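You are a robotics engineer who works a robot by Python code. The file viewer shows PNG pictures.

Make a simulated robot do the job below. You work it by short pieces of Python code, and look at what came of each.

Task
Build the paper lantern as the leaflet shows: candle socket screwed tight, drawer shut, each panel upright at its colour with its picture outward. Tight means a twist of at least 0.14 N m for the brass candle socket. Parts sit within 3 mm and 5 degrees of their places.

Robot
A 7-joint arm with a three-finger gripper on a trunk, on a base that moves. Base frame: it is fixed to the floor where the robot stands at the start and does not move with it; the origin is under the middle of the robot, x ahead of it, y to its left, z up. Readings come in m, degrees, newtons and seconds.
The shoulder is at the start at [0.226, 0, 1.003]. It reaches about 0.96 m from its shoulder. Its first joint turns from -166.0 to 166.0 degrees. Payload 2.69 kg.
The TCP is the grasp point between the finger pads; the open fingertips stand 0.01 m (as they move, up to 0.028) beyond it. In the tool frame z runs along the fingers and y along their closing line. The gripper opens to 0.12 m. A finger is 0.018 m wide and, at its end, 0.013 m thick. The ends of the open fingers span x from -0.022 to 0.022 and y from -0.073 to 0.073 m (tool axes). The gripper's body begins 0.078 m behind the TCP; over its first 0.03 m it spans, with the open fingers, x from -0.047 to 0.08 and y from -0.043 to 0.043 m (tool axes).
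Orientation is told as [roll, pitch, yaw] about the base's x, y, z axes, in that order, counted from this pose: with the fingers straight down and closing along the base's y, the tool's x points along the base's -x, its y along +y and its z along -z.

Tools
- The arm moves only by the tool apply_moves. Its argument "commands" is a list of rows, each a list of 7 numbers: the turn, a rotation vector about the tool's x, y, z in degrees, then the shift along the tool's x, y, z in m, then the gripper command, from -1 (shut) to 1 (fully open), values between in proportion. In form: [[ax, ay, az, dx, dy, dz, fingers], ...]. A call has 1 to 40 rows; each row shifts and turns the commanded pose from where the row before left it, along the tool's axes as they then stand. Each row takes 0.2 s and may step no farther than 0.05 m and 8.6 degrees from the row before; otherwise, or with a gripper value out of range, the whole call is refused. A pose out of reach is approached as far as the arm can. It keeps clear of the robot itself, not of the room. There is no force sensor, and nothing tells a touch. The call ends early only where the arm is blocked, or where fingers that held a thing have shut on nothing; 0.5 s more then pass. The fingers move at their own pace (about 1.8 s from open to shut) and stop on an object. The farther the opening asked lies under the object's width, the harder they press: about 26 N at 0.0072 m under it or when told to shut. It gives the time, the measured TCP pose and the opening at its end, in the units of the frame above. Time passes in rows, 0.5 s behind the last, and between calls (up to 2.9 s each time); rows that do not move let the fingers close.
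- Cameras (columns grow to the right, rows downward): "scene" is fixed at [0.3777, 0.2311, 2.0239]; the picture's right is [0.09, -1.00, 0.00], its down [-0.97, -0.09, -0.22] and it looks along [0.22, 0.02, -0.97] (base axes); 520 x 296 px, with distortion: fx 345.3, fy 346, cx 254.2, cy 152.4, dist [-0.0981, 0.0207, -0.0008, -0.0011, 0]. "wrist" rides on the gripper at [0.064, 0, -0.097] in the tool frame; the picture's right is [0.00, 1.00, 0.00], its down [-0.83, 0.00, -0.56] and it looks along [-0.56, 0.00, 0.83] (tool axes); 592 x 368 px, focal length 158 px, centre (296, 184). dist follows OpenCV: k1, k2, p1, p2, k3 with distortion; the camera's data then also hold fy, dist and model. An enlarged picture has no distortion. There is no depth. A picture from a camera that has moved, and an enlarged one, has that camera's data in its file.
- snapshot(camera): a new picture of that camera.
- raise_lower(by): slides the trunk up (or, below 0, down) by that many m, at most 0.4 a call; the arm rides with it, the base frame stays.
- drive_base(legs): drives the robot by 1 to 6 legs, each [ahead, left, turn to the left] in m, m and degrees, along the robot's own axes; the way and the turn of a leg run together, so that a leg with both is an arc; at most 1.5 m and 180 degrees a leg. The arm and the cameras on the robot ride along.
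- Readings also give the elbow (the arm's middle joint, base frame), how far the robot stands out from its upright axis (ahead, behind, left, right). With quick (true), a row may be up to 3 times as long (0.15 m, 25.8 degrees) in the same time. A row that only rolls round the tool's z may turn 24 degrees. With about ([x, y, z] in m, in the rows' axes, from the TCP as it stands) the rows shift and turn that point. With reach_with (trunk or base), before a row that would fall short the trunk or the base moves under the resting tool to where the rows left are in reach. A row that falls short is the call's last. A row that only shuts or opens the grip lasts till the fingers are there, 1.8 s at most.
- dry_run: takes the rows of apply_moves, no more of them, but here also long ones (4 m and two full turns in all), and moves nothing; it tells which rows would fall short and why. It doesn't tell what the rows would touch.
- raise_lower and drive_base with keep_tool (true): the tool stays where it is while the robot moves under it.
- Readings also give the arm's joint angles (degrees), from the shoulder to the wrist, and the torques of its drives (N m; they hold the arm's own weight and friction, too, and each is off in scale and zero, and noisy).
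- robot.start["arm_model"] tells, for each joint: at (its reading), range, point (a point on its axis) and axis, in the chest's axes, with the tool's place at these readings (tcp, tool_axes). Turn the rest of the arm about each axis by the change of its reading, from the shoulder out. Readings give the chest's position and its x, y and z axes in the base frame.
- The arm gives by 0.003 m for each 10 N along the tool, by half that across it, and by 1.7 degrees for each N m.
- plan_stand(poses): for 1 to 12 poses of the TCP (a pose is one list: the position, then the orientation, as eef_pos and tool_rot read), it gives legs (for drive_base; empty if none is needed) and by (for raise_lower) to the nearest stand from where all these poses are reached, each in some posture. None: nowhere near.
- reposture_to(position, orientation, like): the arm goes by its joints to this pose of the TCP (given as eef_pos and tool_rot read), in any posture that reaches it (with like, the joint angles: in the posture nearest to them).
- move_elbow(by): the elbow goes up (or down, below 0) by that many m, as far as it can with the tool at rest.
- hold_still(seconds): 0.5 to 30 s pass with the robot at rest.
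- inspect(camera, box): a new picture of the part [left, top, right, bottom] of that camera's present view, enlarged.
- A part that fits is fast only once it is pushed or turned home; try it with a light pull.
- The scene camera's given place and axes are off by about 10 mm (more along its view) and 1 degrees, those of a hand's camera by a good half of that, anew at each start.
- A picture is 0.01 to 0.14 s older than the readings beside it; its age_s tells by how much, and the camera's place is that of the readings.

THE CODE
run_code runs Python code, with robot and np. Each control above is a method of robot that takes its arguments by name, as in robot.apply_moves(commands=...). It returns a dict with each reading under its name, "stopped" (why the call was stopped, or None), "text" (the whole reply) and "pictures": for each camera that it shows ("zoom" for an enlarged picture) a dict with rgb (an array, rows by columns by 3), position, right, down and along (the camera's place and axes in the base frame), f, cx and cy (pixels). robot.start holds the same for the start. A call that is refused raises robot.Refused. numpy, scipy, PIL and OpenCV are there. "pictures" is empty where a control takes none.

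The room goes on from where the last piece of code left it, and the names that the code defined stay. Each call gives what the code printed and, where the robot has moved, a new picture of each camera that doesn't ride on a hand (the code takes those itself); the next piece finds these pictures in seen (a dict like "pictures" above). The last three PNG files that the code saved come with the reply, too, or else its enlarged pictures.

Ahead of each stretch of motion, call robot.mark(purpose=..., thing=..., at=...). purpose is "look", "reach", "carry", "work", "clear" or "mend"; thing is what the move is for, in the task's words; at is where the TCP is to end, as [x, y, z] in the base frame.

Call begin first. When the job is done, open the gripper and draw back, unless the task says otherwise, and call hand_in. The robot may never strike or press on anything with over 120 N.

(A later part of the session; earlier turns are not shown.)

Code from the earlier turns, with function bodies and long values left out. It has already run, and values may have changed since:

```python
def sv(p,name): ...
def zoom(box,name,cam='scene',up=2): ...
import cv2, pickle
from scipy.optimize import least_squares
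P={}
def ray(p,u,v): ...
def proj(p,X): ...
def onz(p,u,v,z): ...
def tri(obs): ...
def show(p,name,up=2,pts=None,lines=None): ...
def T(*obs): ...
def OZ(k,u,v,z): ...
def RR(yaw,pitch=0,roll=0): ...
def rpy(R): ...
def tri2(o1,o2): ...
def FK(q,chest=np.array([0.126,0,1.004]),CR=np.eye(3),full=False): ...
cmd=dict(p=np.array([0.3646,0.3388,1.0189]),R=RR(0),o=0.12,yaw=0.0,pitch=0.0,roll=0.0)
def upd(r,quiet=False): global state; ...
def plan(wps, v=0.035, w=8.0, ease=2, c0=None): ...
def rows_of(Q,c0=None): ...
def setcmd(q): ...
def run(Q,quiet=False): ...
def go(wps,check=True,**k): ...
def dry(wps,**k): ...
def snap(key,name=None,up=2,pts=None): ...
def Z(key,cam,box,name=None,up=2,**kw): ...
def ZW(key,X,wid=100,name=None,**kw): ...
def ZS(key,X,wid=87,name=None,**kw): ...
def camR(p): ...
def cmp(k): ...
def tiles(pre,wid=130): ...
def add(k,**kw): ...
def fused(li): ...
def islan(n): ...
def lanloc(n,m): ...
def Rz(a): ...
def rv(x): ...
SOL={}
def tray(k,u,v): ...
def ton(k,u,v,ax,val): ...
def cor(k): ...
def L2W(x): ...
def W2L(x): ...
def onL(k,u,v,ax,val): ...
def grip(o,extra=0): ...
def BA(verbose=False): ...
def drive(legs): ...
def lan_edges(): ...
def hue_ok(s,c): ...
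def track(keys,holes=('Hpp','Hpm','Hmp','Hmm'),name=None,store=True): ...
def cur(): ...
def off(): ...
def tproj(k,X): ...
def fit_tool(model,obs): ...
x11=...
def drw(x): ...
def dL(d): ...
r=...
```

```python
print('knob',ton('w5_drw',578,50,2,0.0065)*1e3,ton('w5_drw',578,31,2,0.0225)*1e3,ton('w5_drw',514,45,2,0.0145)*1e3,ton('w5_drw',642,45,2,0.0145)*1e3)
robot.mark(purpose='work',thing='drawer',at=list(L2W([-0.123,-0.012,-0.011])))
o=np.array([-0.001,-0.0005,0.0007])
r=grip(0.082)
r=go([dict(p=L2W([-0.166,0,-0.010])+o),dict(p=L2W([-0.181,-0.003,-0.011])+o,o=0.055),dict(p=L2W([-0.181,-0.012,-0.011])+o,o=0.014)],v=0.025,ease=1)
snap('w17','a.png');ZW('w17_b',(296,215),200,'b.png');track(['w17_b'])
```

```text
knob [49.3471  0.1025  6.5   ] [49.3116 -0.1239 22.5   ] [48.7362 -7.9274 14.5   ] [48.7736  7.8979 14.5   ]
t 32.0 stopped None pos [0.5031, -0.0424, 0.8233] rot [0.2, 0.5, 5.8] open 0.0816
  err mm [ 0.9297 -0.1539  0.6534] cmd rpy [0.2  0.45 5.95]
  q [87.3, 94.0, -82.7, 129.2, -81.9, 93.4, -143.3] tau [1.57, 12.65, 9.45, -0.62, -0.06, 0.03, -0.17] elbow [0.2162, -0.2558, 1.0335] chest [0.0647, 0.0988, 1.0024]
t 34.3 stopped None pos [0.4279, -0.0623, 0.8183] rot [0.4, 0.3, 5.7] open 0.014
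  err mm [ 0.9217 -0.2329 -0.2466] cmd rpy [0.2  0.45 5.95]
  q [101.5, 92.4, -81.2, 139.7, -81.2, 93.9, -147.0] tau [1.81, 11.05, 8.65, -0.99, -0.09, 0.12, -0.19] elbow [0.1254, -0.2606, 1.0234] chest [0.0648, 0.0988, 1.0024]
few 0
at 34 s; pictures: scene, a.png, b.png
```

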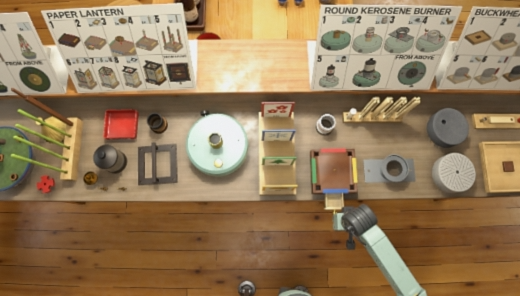

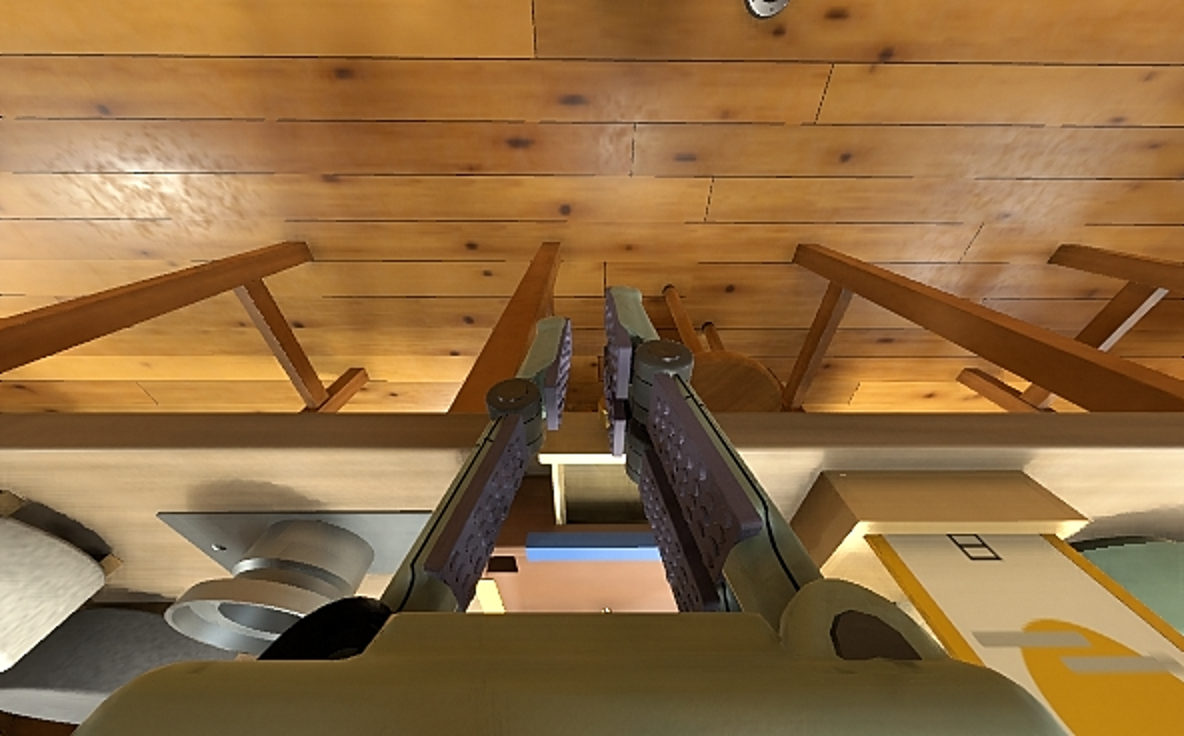

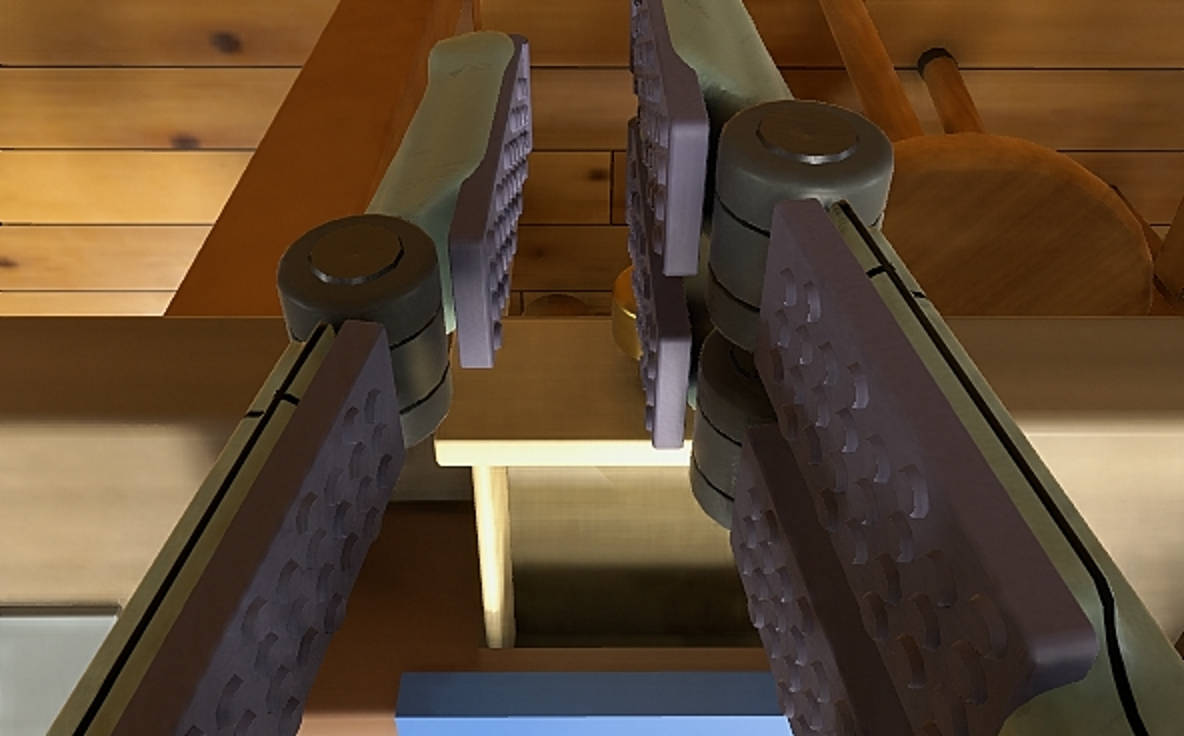

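```python
r=go([dict(p=L2W([-0.155,-0.0115,-0.011])+o),dict(p=L2W([-0.127,-0.0115,-0.010])+o)],v=0.012,ease=1)
snap('w18');ZW('w18_b',(296,240),200,'b.png');track(['w18_b'])
```

```text
t 35.7 stopped None pos [0.483, -0.0574, 0.8189] rot [0.4, 0.3, 5.8] open 0.014
  err mm [ 2.3298 -1.1153 -0.6466] cmd rpy [0.2  0.45 5.95]
  q [92.2, 93.4, -82.6, 131.6, -82.0, 93.4, -145.8] tau [1.97, 12.35, 9.16, -0.44, -0.15, -0.04, -0.19] elbow [0.1876, -0.2621, 1.0262] chest [0.0648, 0.0988, 1.0024]
track n 46 med px 0.10683367828494197 d mm [ 1.4705  0.0721 -1.1539] deg [0.0084 0.0377 0.0277] | TCP in L [-124.9105  -13.1987  -11.5561] rpy [0.3766 0.3834 5.7427]
at 36 s; pictures: scene, b.png
```

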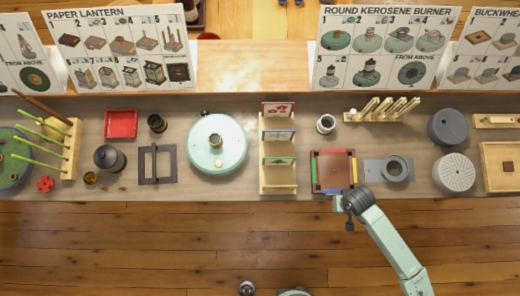

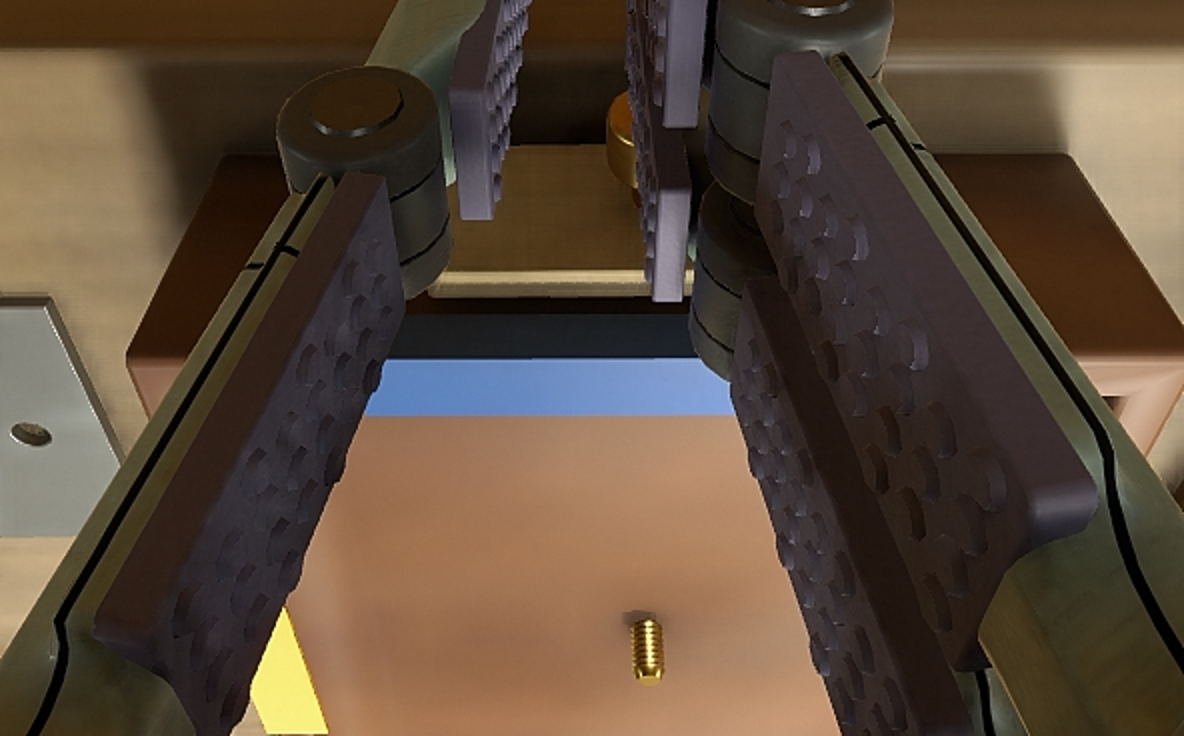

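```python
r=go([dict(p=cmd['p']+dL([5.0,0,0]))],v=0.002,ease=0)
snap('w19');ZW('w19_b',(296,240),200,'b.png');track(['w19_b'])
```

```text
t 36.5 stopped None pos [0.4841, -0.0552, 0.819] rot [0.5, 0.6, 5.8] open 0.014
  err mm [-1.5462  0.5954 -0.5466] cmd rpy [0.2  0.45 5.95]
  q [91.6, 93.4, -82.7, 131.1, -82.0, 93.5, -145.8] tau [-0.32, 12.48, 10.49, -2.4, -1.12, -1.7, -0.14] elbow [0.1896, -0.2619, 1.0286] chest [0.0643, 0.0987, 1.0024]
track n 44 med px 0.17307732817262314 d mm [ 0.5913 -0.4534 -0.6968] deg [-0.0042  0.0167  0.0036] | TCP in L [-123.3651  -12.5226  -10.8356] rpy [0.4013 0.5518 5.8129]
at 37 s; pictures: scene, b.png
```

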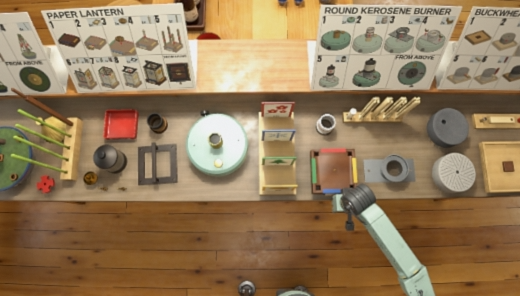

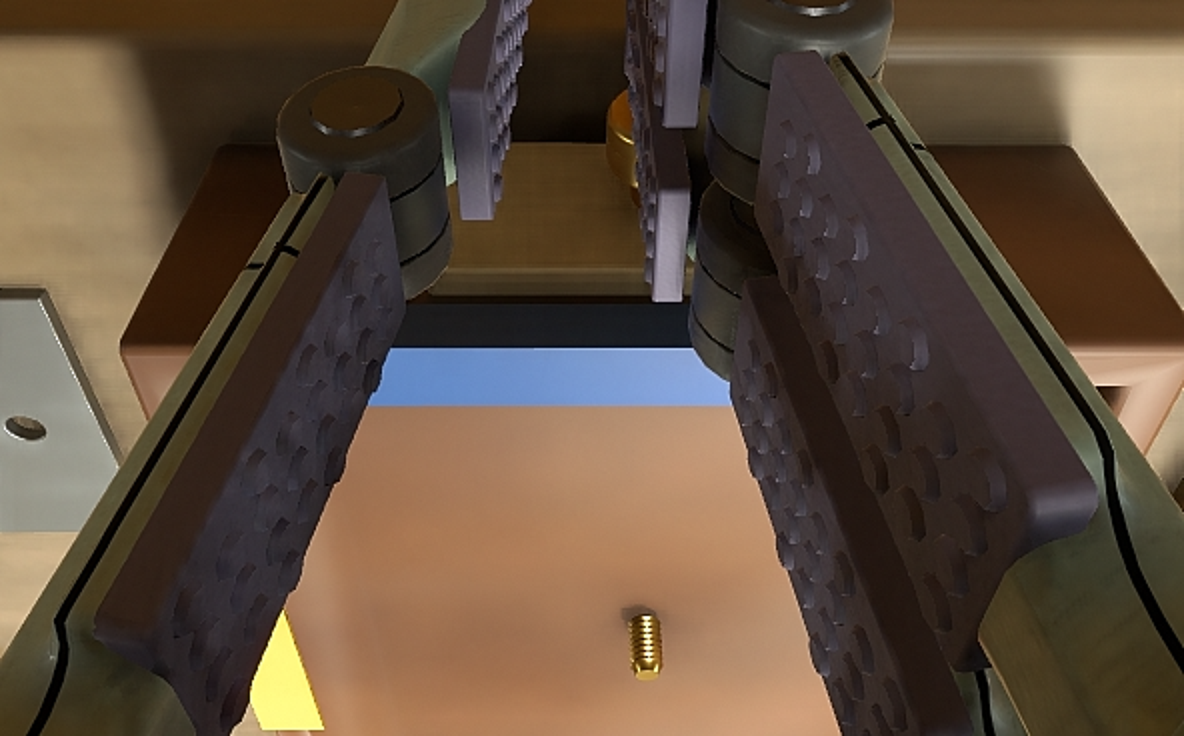

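```python
def OZ(k,u,v,z): return onz(cor(k),u/2,v/2,z)
print('sock',SOL['pts']['sock'],'rack corner',OZ('s0_sock',83,367,0.7835),OZ('s0_sock',125,0,0.7835),'can base',OZ('s0_sock',691,135,0.7835),OZ('s0_sock',545,278,0.7835))
robot.mark(purpose='reach',thing='brass candle socket',at=[0.504,0.841,0.83])
r=go([dict(p=[0.455,-0.052,0.83]),dict(p=[0.44,0.05,0.90],o=0.02),dict(p=[0.40,0.35,0.94],o=0.042,pitch=0,roll=0),dict(p=[0.34,0.68,0.92],yaw=15)],v=0.045)
ZS('s20_base',[0.58,-0.045,0.827],92,'a.png')
snap('w20','b.png');ZW('w20_s',SOL['pts']['sock'],100,'c.png');ZW('w20_top',[0.59,0.6,0.8],150)
```

```text
sock [0.5025 0.8413 0.8173] rack corner [0.4901 0.9023 0.7835] [0.6097 0.9133 0.7835] can base [0.5819 0.7219 0.7835] [0.5316 0.7605 0.7835]
t 41.1 stopped None pos [0.3438, 0.6819, 0.922] rot [0.1, -0.3, 14.7] open 0.0401
  err mm [3.8 1.9 2. ] cmd rpy [ 0.  0. 15.]
  q [-36.3, 107.0, -89.5, 70.7, -74.3, 95.9, -86.6] tau [1.81, 20.61, 9.89, -1.53, -0.18, -0.08, -0.12] elbow [0.4219, 0.3339, 1.11] chest [0.0648, 0.0988, 1.0025]
at 41 s; pictures: scene, a.png, b.png, c.png
```

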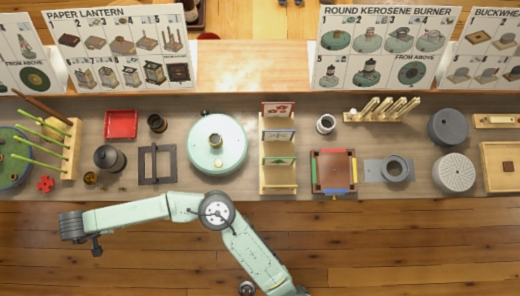

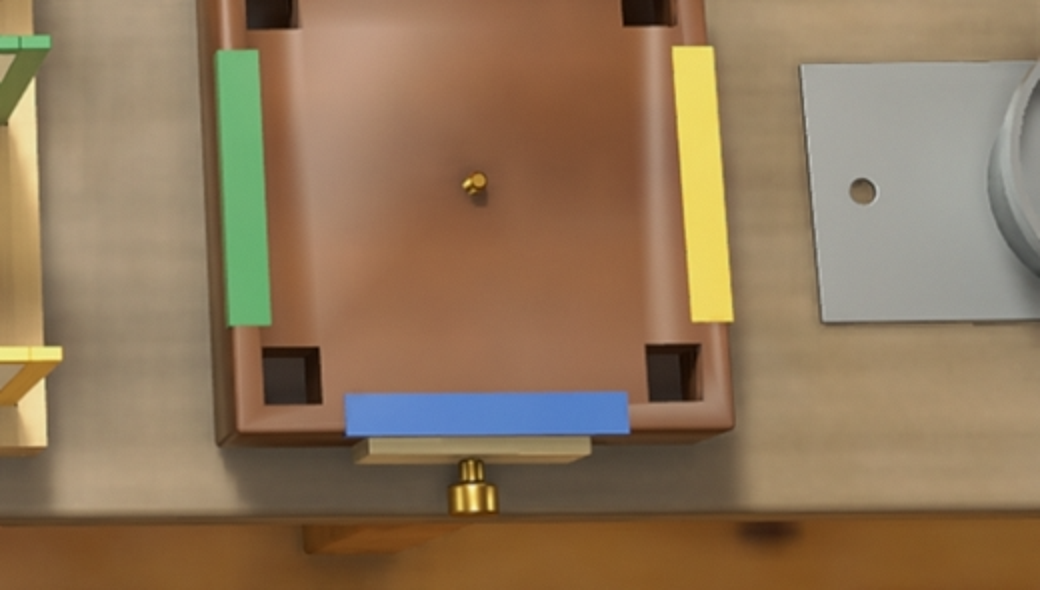

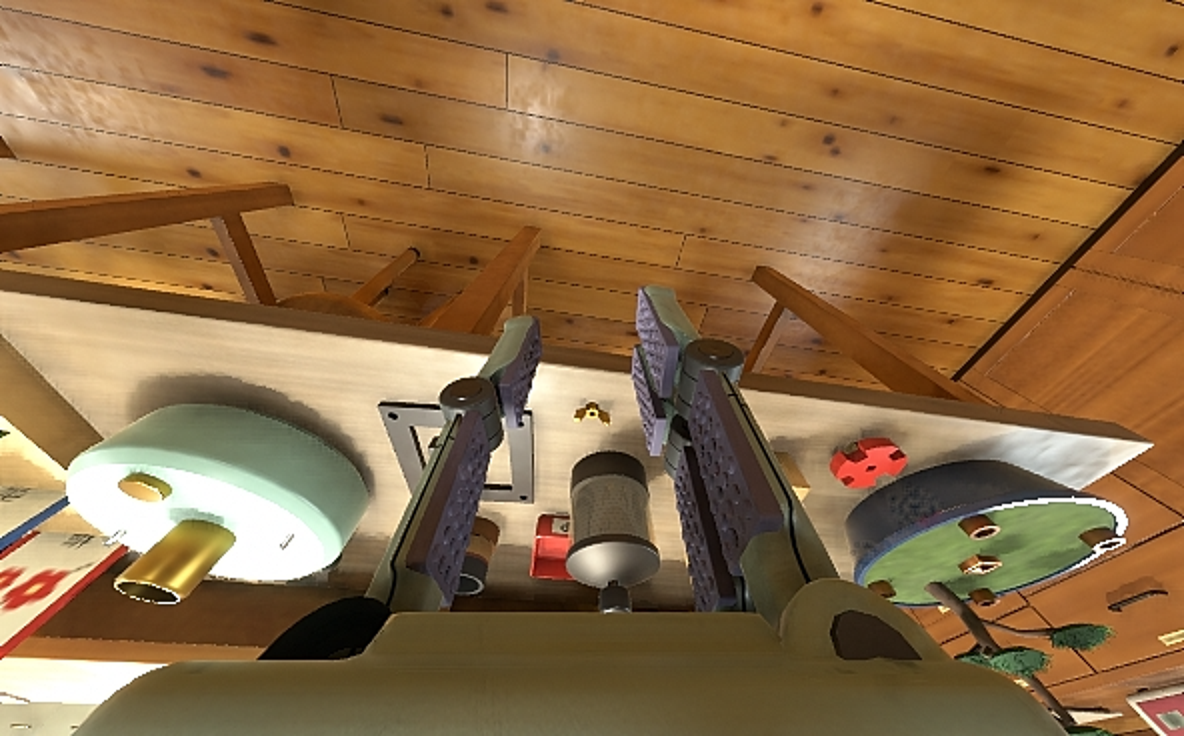

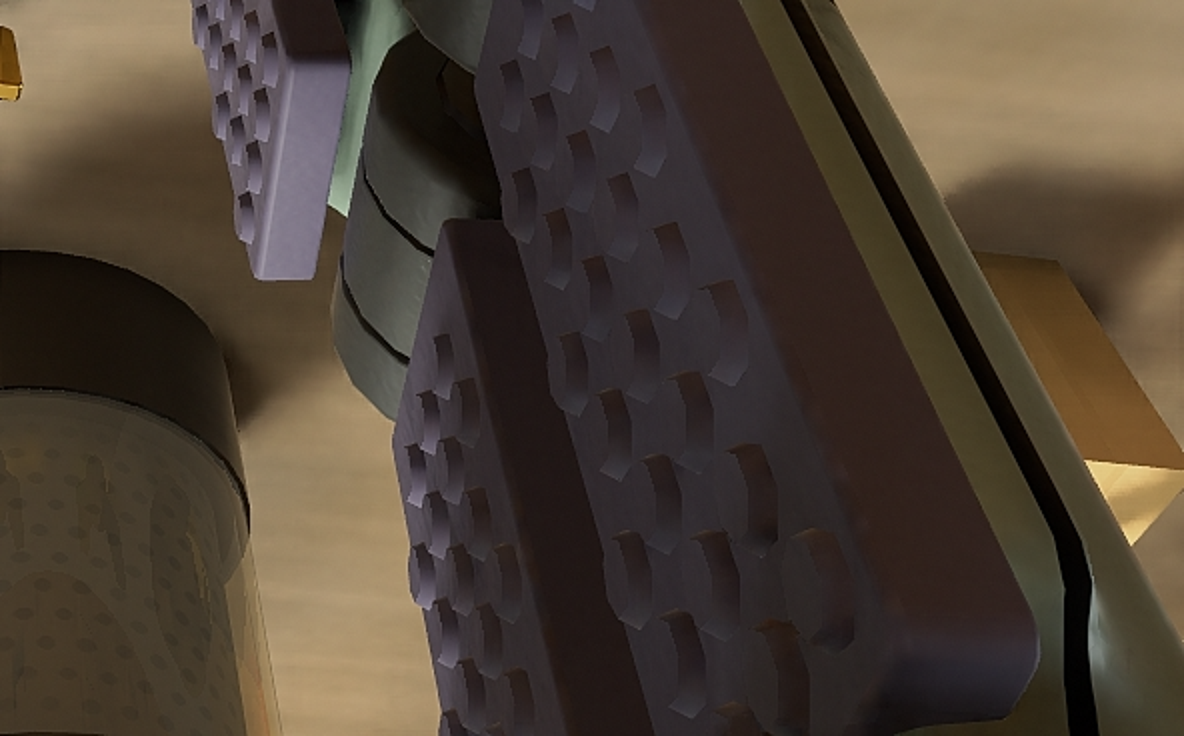

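```python
ZW('w20_can',(305,262),150,'c.png')
r=drive([[0.11,0.13,0]])
snap('w21','a.png');ZW('w21_s',SOL['pts']['sock']-[0,0,0.015],100,'b.png')
```

```text
t 43.0 stopped None pos [0.4519, 0.8115, 0.9213] rot [0.1, -0.1, 14.8] open 0.0401
  err mm [5.7612 2.9223 0.4   ] cmd rpy [ 0.      0.     15.1833]
  q [-36.2, 107.0, -89.4, 70.8, -74.3, 95.9, -86.6] tau [1.81, 20.4, 9.75, -1.62, -0.14, -0.06, -0.14] elbow [0.5303, 0.4595, 1.1089] chest [0.1728, 0.2265, 1.0034]
[0.0461, 0.2266, -0.1] 0.18334586862300745
at 43 s; pictures: scene, c.png, a.png, b.png
```

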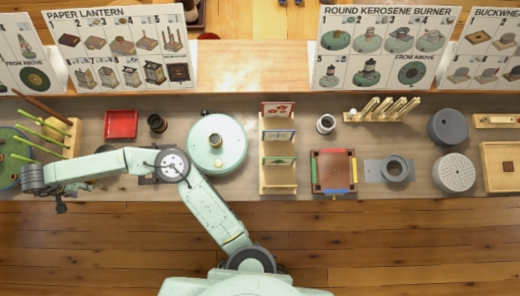

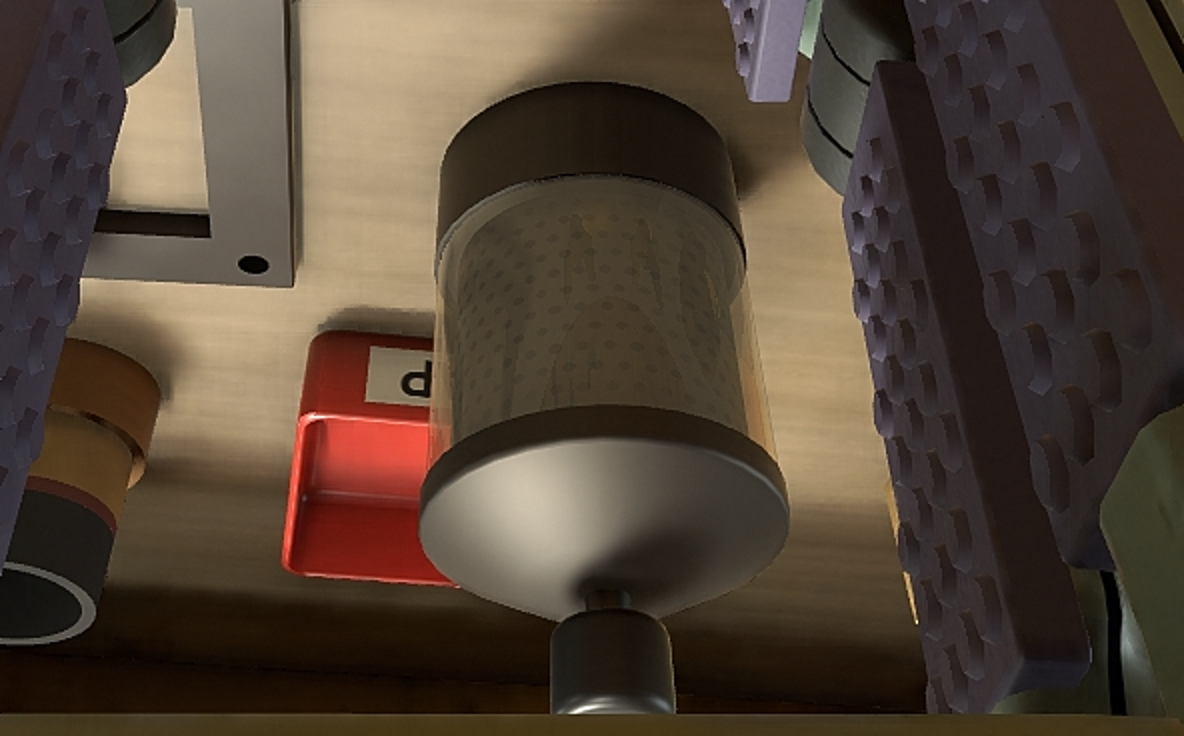

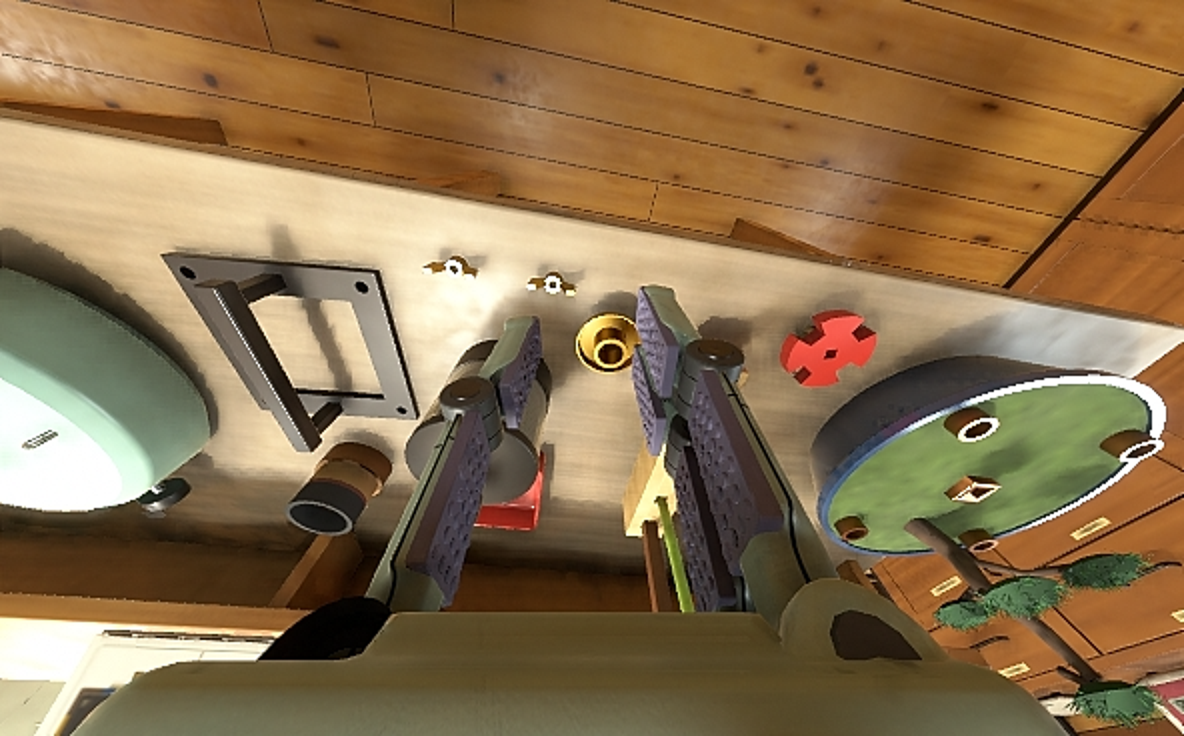

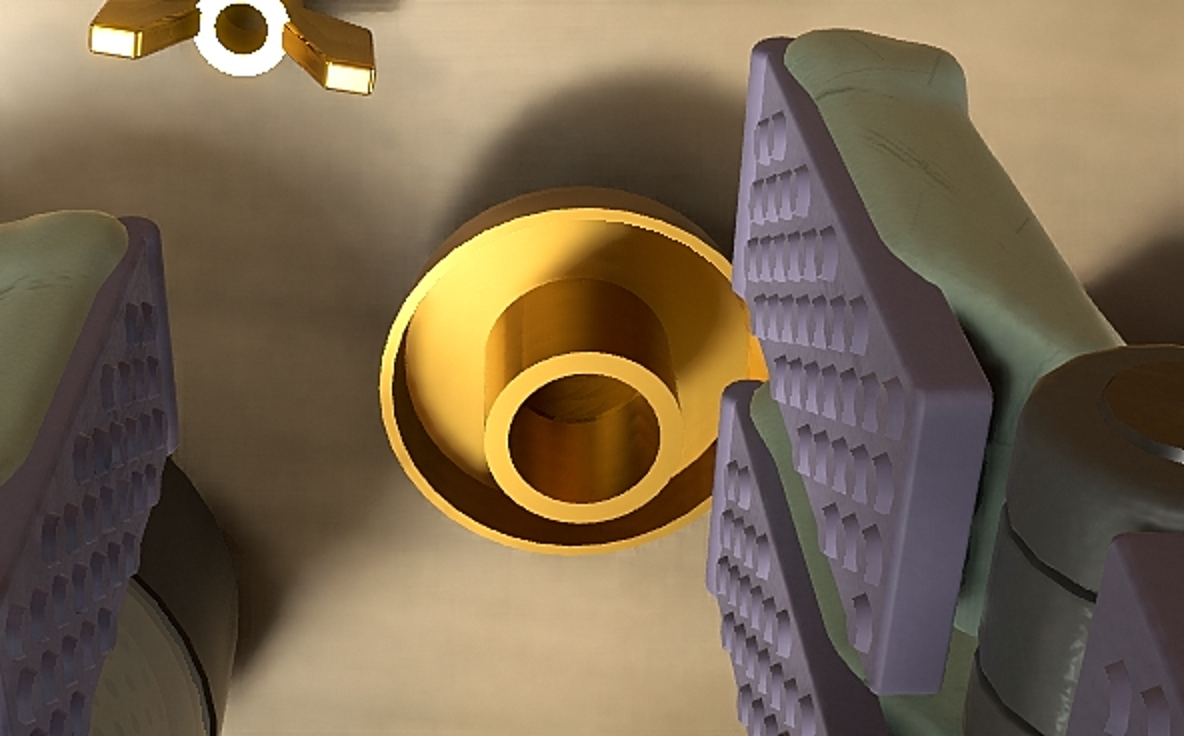

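```python
ZW('w21_top',(160,175),180,'a.png');ZW('w21_rod',(330,265),130,'b.png');show(P['w20_top'],'c.png')
```

```text
at 43 s; pictures: a.png, b.png, c.png
```

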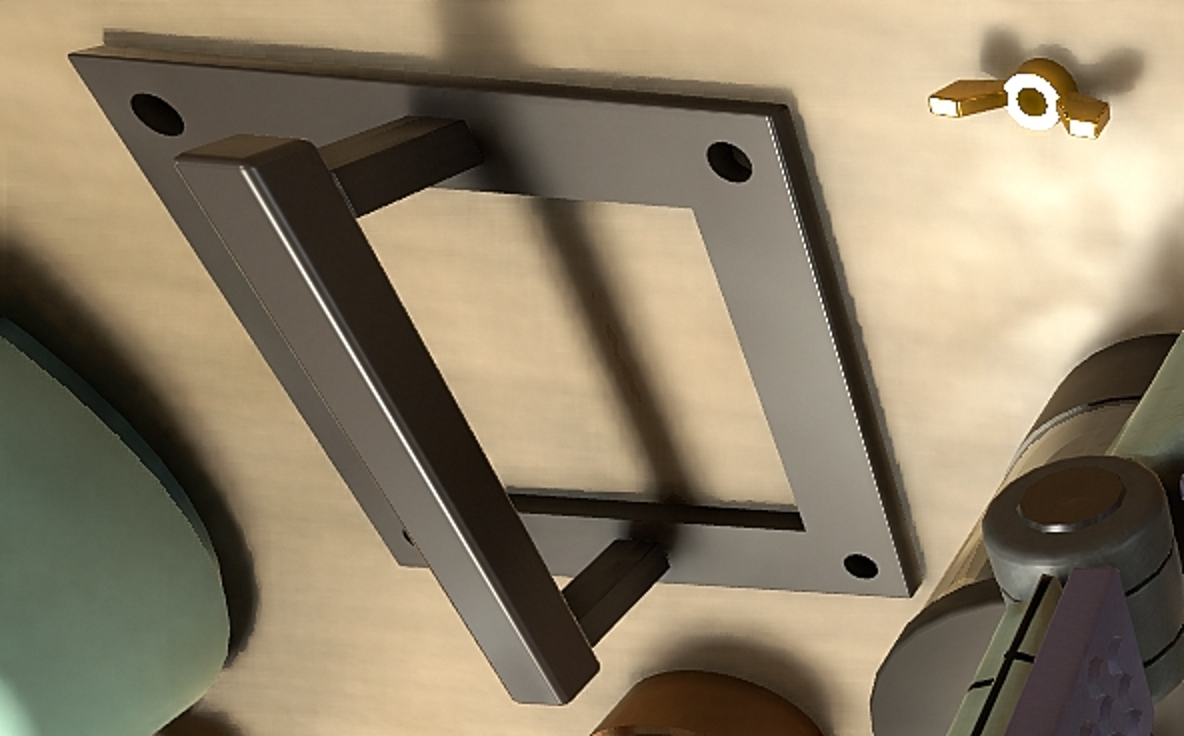

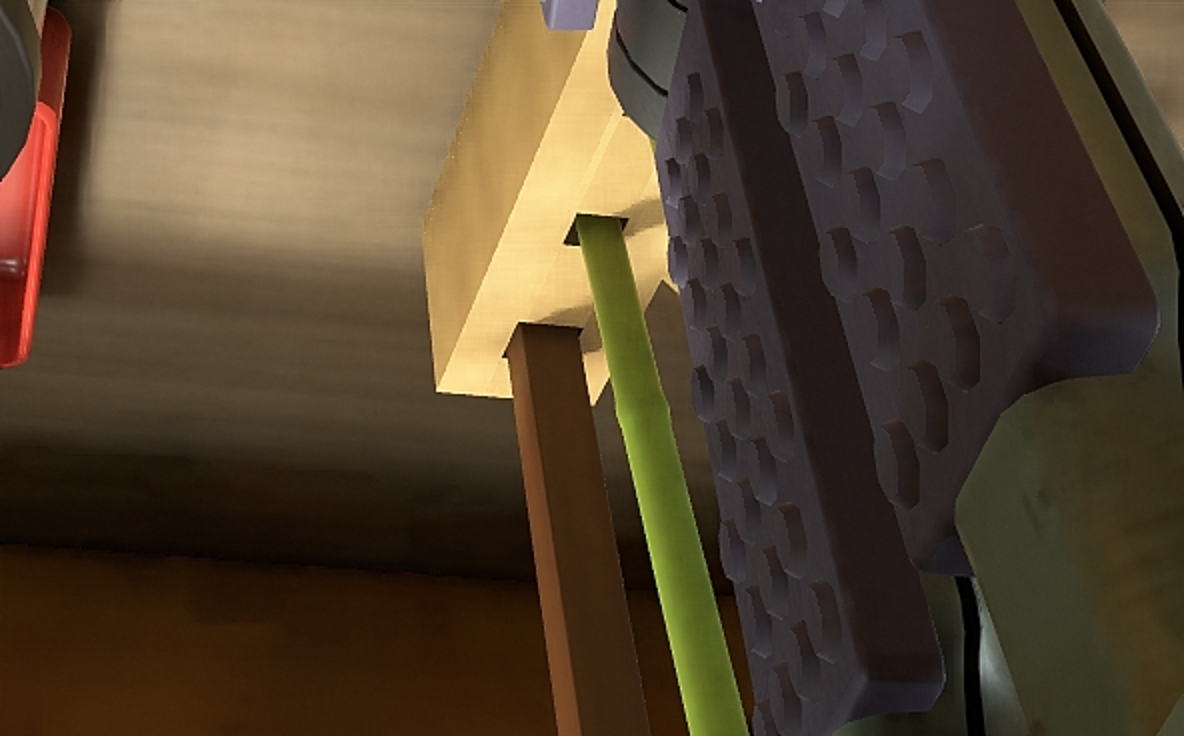

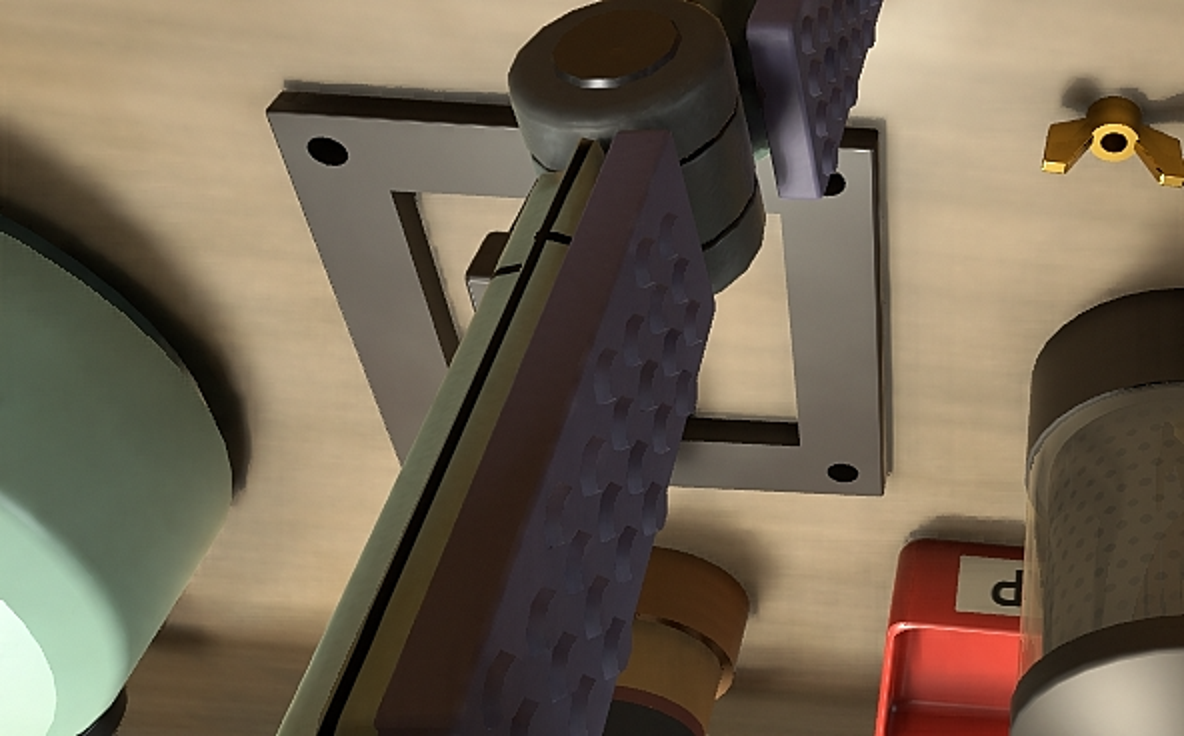

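```python
add('s0_top',thFL=(317,521),thFR=(707,490),thBL=(314,143),thBR=(696,112),tcFL=(280,561),tcFR=(746,523),tcBL=(278,111),haFL=(448,521),haFR=(491,519),haBL=(442,58),haBR=(483,56))
add('w21_top',thFR=(157,115),thFL=(729,162),thBL=(860,566),tcFR=(68,55),tcFL=(767,116),tcBL=(910,597),nut2=(1032,102),haFR=(174,160),haFL=(243,166),haBR=(514,701),haBL=(565,705))
add('w20_top',thFR=(327,152),thBL=(842,473),tcFR=(266,111),tcFL=(872,149),tcBL=(883,495),nut2=(1114,142))
add('w21_s',nut1=(241,28),sock=(584,438))
BA()
for n in 'thFL thFR thBL tcFL tcFR tcBL haFL haFR haBL haBR nut1 nut2 sock'.split(): print(n,SOL['pts'][n])
S=SOL['pts']['sock']
def circ(k,uvs,z):
    Q=np.array([OZ(k,u,v,z)[:2] for u,v in uvs]);s=least_squares(lambda x:np.linalg.norm(Q-x[:2],axis=1)-x[2],np.r_[Q.mean(0),0.02]);return s.x
print('tube out',circ('w21_s',[(484,437),(683,437),(585,351),(582,522)],S[2]),'in',circ('w21_s',[(508,438),(660,438),(585,373),(583,503)],S[2]))
for z in (0.795,0.80,0.805): print(z,'dish',circ('w21_s',[(380,385),(585,207),(575,554),(430,490),(430,270)],z),'floor',circ('w21_s',[(486,345),(578,279),(668,335)],z))
for z in (0.88,0.89,0.90): print(z,'roof',circ('w20_can',[(420,520),(604,438),(789,520),(470,465),(740,470)],z),circ('s0_sock',[(286,95),(420,226),(570,80)],z))
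sc=robot.start['pictures']['scene']
def scpt(u,v,z):
    x=cv2.undistortPoints(np.array([[[u,v]]],float),np.array([[sc['f'],0,sc['cx']],[0,sc['fy'],sc['cy']],[0,0,1]]),sc['dist'])[0,0];o,R=SOL['cams'][-1];d=R@np.r_[x,1];return o+d*(z-o[2])/d[2]
print('rod',scpt(198/3,515/3,0.823),scpt(36/3,467/3,1.05),scpt(36/3,467/3,1.08))
```

```text
rms px 0.3941142119213252 bad []
he mm [ 0.5084  1.9282 -0.2607] +- [0.3863 0.2532 0.3267] deg [-0.0045 -0.059   0.0708] +- [0.0398 0.0533 0.0491]
lantern [ 0.607  -0.0317  0.8289] +- [0.3387 0.3378 0.4436] 5.612203013017189 [78.9472 66.1858 44.1911  0.9264 60.0953  8.9159  9.2265]
view 25 [-0.3645 -0.21   -0.4029] [-0.0005  0.0117 -0.0071]
view 26 [-0.6382 -0.106  -0.0827] [-0.0092  0.0023  0.0154]
thFL [0.5092 0.654  0.7919]
thFR [0.5296 0.5361 0.7922]
thBL [0.627  0.6744 0.7924]
tcFL [0.496  0.6634 0.7918]
tcFR [0.5203 0.5227 0.7915]
tcBL [0.6363 0.6877 0.7918]
haFL [0.5076 0.5994 0.8378]
haFR [0.5098 0.5872 0.8371]
haBL [0.6475 0.6234 0.8373]
haBR [0.6493 0.6112 0.8372]
nut1 [0.4708 0.7889 0.7928]
nut2 [0.4777 0.7192 0.793 ]
sock [0.5025 0.841  0.8174]
tube out [0.5027 0.841  0.0125] in [0.5027 0.8411 0.0095]
0.795 dish [0.5079 0.8436 0.0272] floor [0.5043 0.8419 0.0128]
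0.8 dish [0.5052 0.8425 0.0266] floor [0.5016 0.8409 0.0125]
0.805 dish [0.5025 0.8414 0.026 ] floor [0.499  0.8398 0.0122]
0.88 roof [0.5762 0.7636 0.0427] [0.5735 0.764  0.0422]
0.89 roof [0.5547 0.7566 0.0396] [0.5718 0.7593 0.0418]
0.9 roof [0.5332 0.7495 0.0365] [0.5701 0.7546 0.0414]
rod [0.5152 0.9266 0.823 ] [0.5203 0.9771 1.05  ] [0.5159 0.954  1.08  ]
at 43 s; pictures: none, as the robot has not moved
```

```python
def rebase():
    p,R=cur();a=rpy(R);a[2]+=360*np.round((cmd['yaw']-a[2])/360);setcmd(np.r_[p,a[2],a[1],a[0],cmd['o']])
rebase()
r=go([dict(p=[0.499,0.839,0.868],yaw=20,pitch=0,roll=0),dict(p=[0.5027,0.841,0.848]),dict(p=[0.5027,0.841,0.8335])],v=0.022)
snap('w22');ZW('w22_s',(296,165),150,'a.png');print(cur()[0],rpy(cur()[1]))
```

```text
t 45.0 stopped None pos [0.5023, 0.8415, 0.8337] rot [0.0, 0.0, 19.7] open 0.0401
  err mm [-0.4  0.5  0.2] cmd rpy [ 0.  0. 20.]
  q [-39.1, 99.1, -94.3, 60.3, -79.9, 90.8, -100.3] tau [1.86, 22.24, 9.2, -0.73, -0.14, -0.08, -0.12] elbow [0.5266, 0.4781, 1.0598] chest [0.1731, 0.2269, 1.0034]
[0.5026 0.8412 0.834 ] [ 0.0659 -0.0392 19.6793]
at 45 s; pictures: scene, a.png
```

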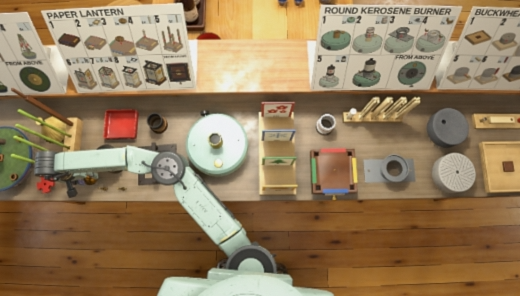

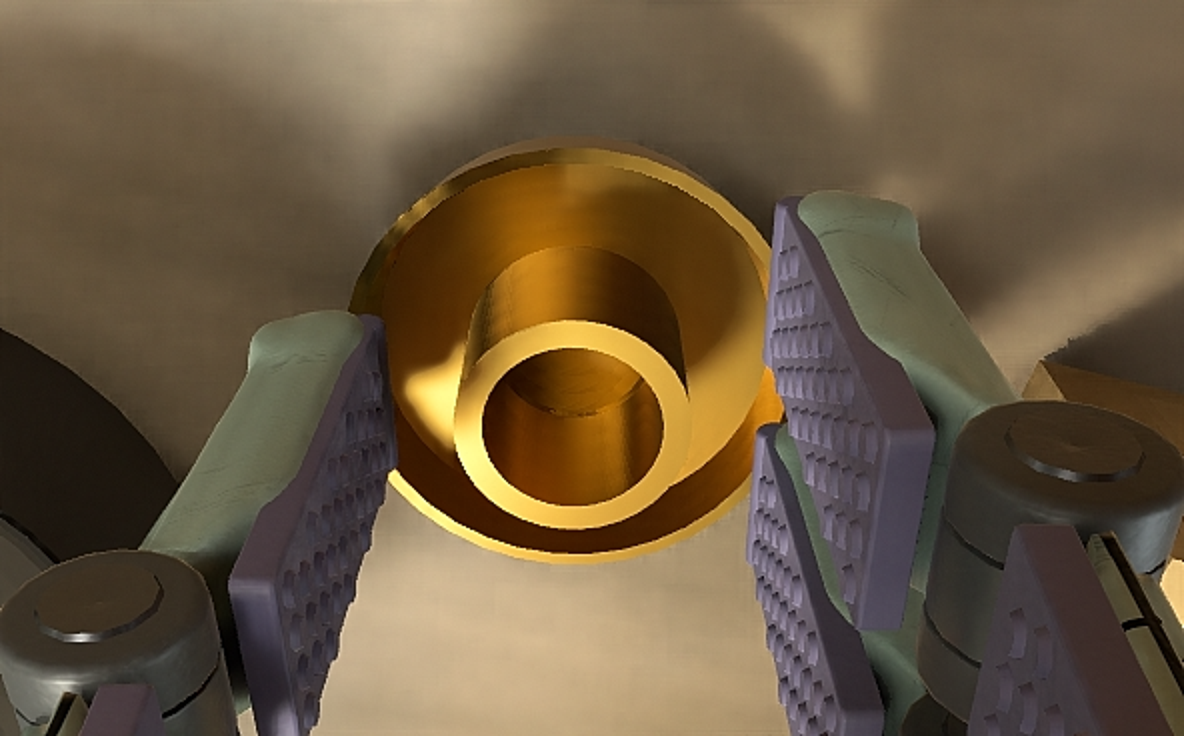

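```python
def tcirc(k,uvs,r):
    def res(x): return [np.linalg.norm(ton(k,u,v,2,x[2])[:2]-x[:2])-r for u,v in uvs]
    s=least_squares(res,[0,0,0.02],x_scale=1e-3);return s.x*1e3
print(tcirc('w22_s',[(453,425),(692,425),(573,320),(573,529)],0.0125),tcirc('w22_s',[(482,427),(664,427),(573,347),(573,506)],0.0095))
print(tcirc('w22_s',[(573,148),(573,564),(349,310),(400,215),(745,215),(400,497)],0.026))
print(ton('w22_s',385,320,1,-0.02)*1e3,ton('w22_s',397,465,1,-0.02)*1e3,ton('w22_s',777,202,1,0.02)*1e3,ton('w22_s',764,358,1,0.02)*1e3)
```

```text
[-0.1887 -0.1291 16.1803] [-0.0087 -0.0754 15.9411]
[-0.1613 -0.1249 27.9193]
[  8.7391 -20.      23.871 ] [ -8.3533 -20.      22.49  ] [22.452  20.     21.6577] [ 5.7351 20.     21.1702]
at 45 s; pictures: none, as the robot has not moved
```

```python
r=run(np.array([np.r_[cmd['p']-[0,0,0.0015],20,0,0,0.032],np.r_[cmd['p']-[0,0,0.0015],20,0,0,0.014]]))
snap('w23');ZW('w23_s',(296,165),150,'a.png');print(cur()[0],rpy(cur()[1]))
robot.mark(purpose='carry',thing='brass candle socket',at=list(L2W([0,0,0.05])))
r=go([dict(p=[0.498,0.838,0.865]),dict(p=[0.455,0.78,0.93]),dict(p=[0.43,0.55,0.99],yaw=15),dict(p=[0.53,0.18,1.03],yaw=20)],v=0.045)
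snap('w24','b.png');ZW('w24_s',(296,165),150,'c.png')
```

```text
t 46.0 stopped None pos [0.5032, 0.8399, 0.8314] rot [-0.1, 0.1, 20.1] open 0.0249
  err mm [ 0.5 -1.1 -0.6] cmd rpy [ 0.  0. 20.]
  q [-39.0, 99.0, -94.4, 60.5, -80.0, 90.6, -100.8] tau [1.32, 22.3, 9.22, -1.27, -0.05, -0.05, -0.17] elbow [0.5267, 0.4791, 1.055] chest [0.1731, 0.2269, 1.0034]
[0.5033 0.8408 0.8318] [ 0.012  -0.0214 20.1991]
t 50.2 stopped None pos [0.5296, 0.179, 1.0278] rot [-0.1, 0.0, 19.9] open 0.0249
  err mm [-0.4 -1.  -2.2] cmd rpy [ 0.  0. 20.]
  q [83.0, 107.9, -47.8, 130.0, -47.6, 107.0, -139.1] tau [1.65, 10.66, 7.23, -5.46, -0.14, 0.15, -0.2] elbow [0.3419, -0.1002, 1.1383] chest [0.1736, 0.2278, 1.002]
at 50 s; pictures: scene, a.png, b.png, c.png
```

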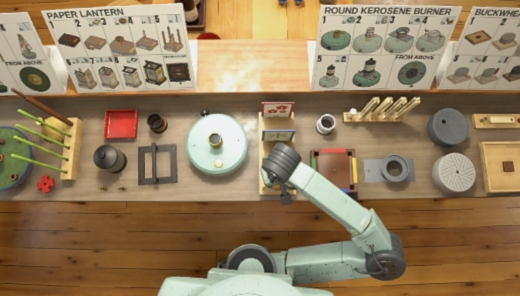

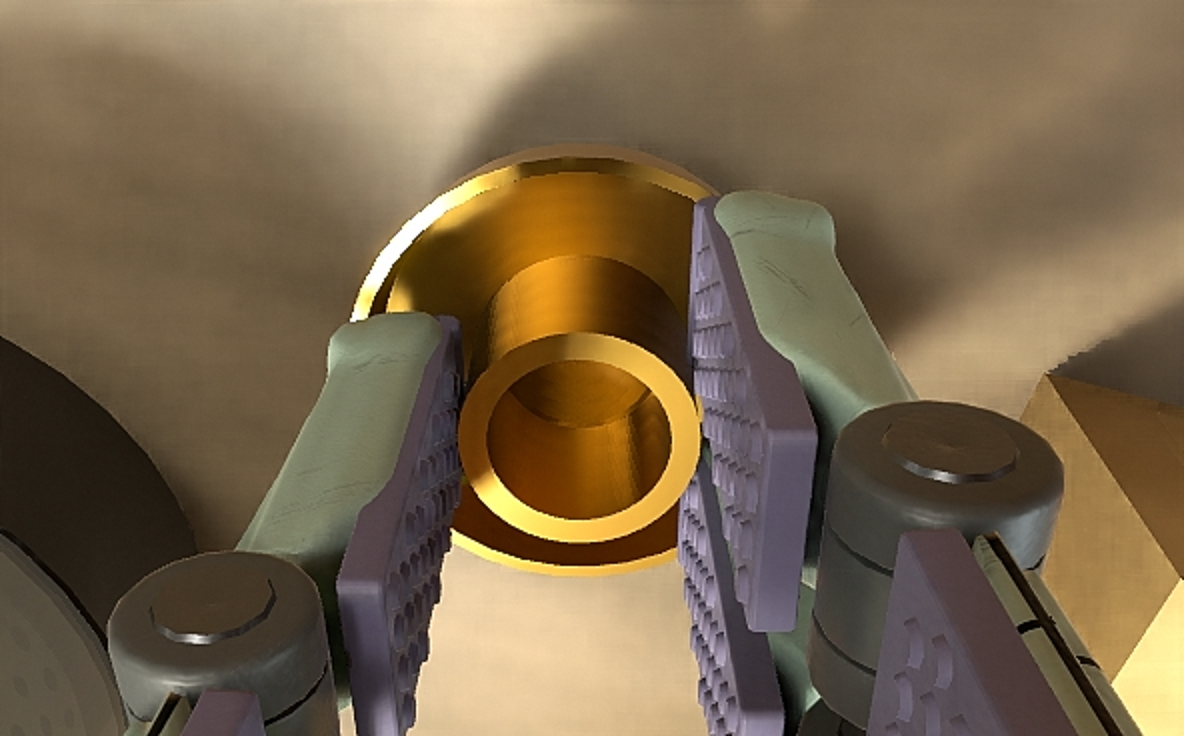

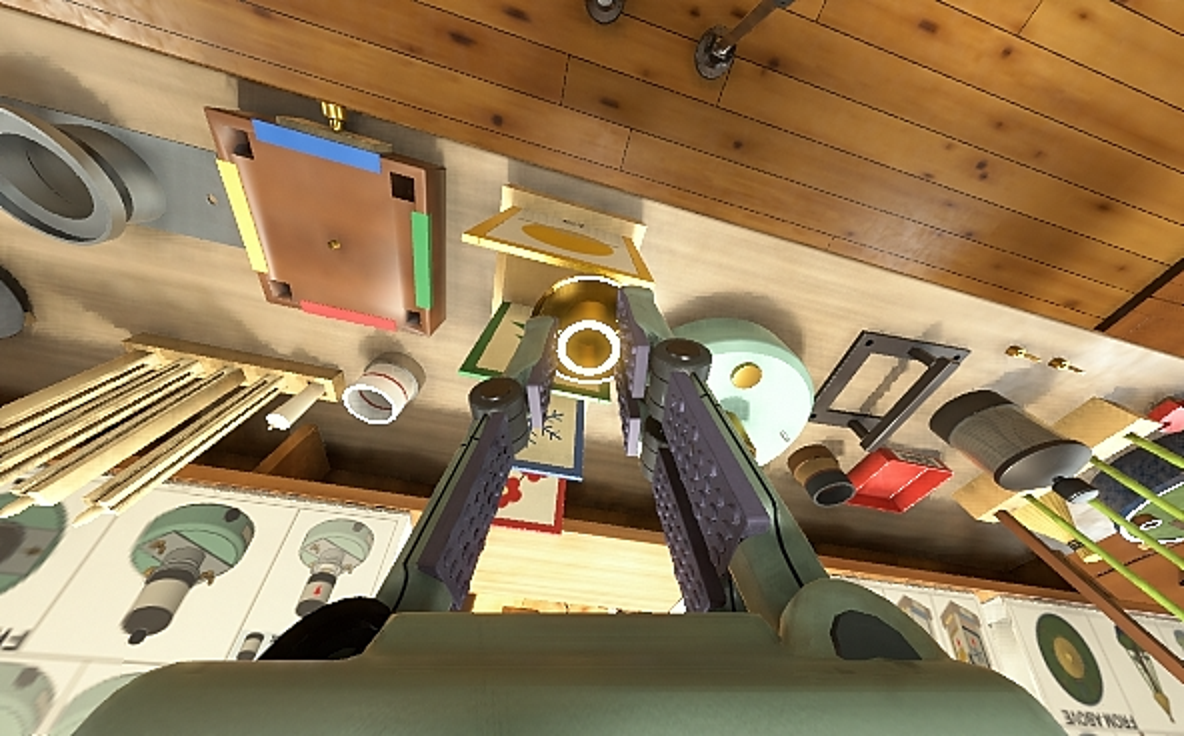

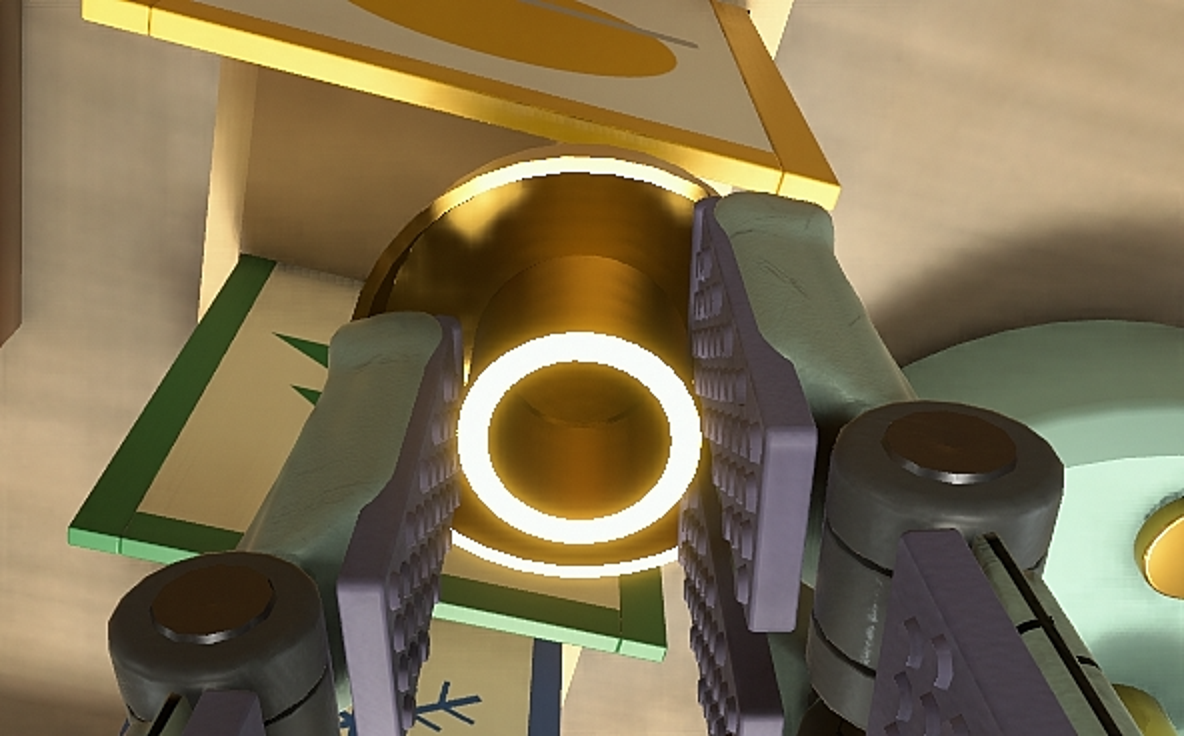

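```python
ZW('w24_b',(165,110),200);ZW('w24_posts',(88,215),176,'a.png');ZW('w24_y',(280,125),110,'b.png');ZW('w24_g',(275,215),170,'c.png');ZW('w24_top',(465,195),150)
track(['w24_b'])
print(tcirc('w23_s',[(458,438),(701,438),(579,332),(579,543)],0.0125),tcirc('w23_s',[(487,440),(672,440),(579,360),(579,520)],0.0095),tcirc('w23_s',[(579,156),(579,577),(352,315),(430,205),(700,189),(455,543)],0.026))
r=drive([[0.015,-0.21,0]])
snap('w25');ZW('w25_b',L2W([0,0,0]),200);track(['w25_b']);rebase()
```

```text
track n 258 med px 0.15941788725937706 d mm [-0.0221  0.2922  0.3042] deg [0.0142 0.0202 0.008 ] | TCP in L [-56.4035 218.4075 199.1677] rpy [-0.0825 -0.0311 19.8732]
[-0.2643  0.6221 13.5959] [-0.2237  0.6217 13.5162] [-0.6235  0.5381 26.2147]
t 52.7 stopped None pos [0.5451, -0.0319, 1.0269] rot [-0.2, -0.1, 19.7] open 0.0249
  err mm [-0.7182 -0.3942 -3.3   ] cmd rpy [ 0.      0.     19.9026]
  q [82.9, 107.9, -47.8, 130.0, -47.7, 107.0, -139.0] tau [1.72, 9.84, 6.97, -5.03, -0.07, 0.02, -0.22] elbow [0.358, -0.313, 1.1376] chest [0.1895, 0.0169, 1.0022]
[0.0615, 0.0173, 0.1] -0.09740226381104888
track n 155 med px 0.16112375734459658 d mm [-0.466  -0.1523  0.6325] deg [-0.0045  0.0037  0.0226] | TCP in L [-61.6495   6.1191 199.5864] rpy [-0.157  -0.1386 19.7602]
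at 53 s; pictures: scene, a.png, b.png, c.png
```

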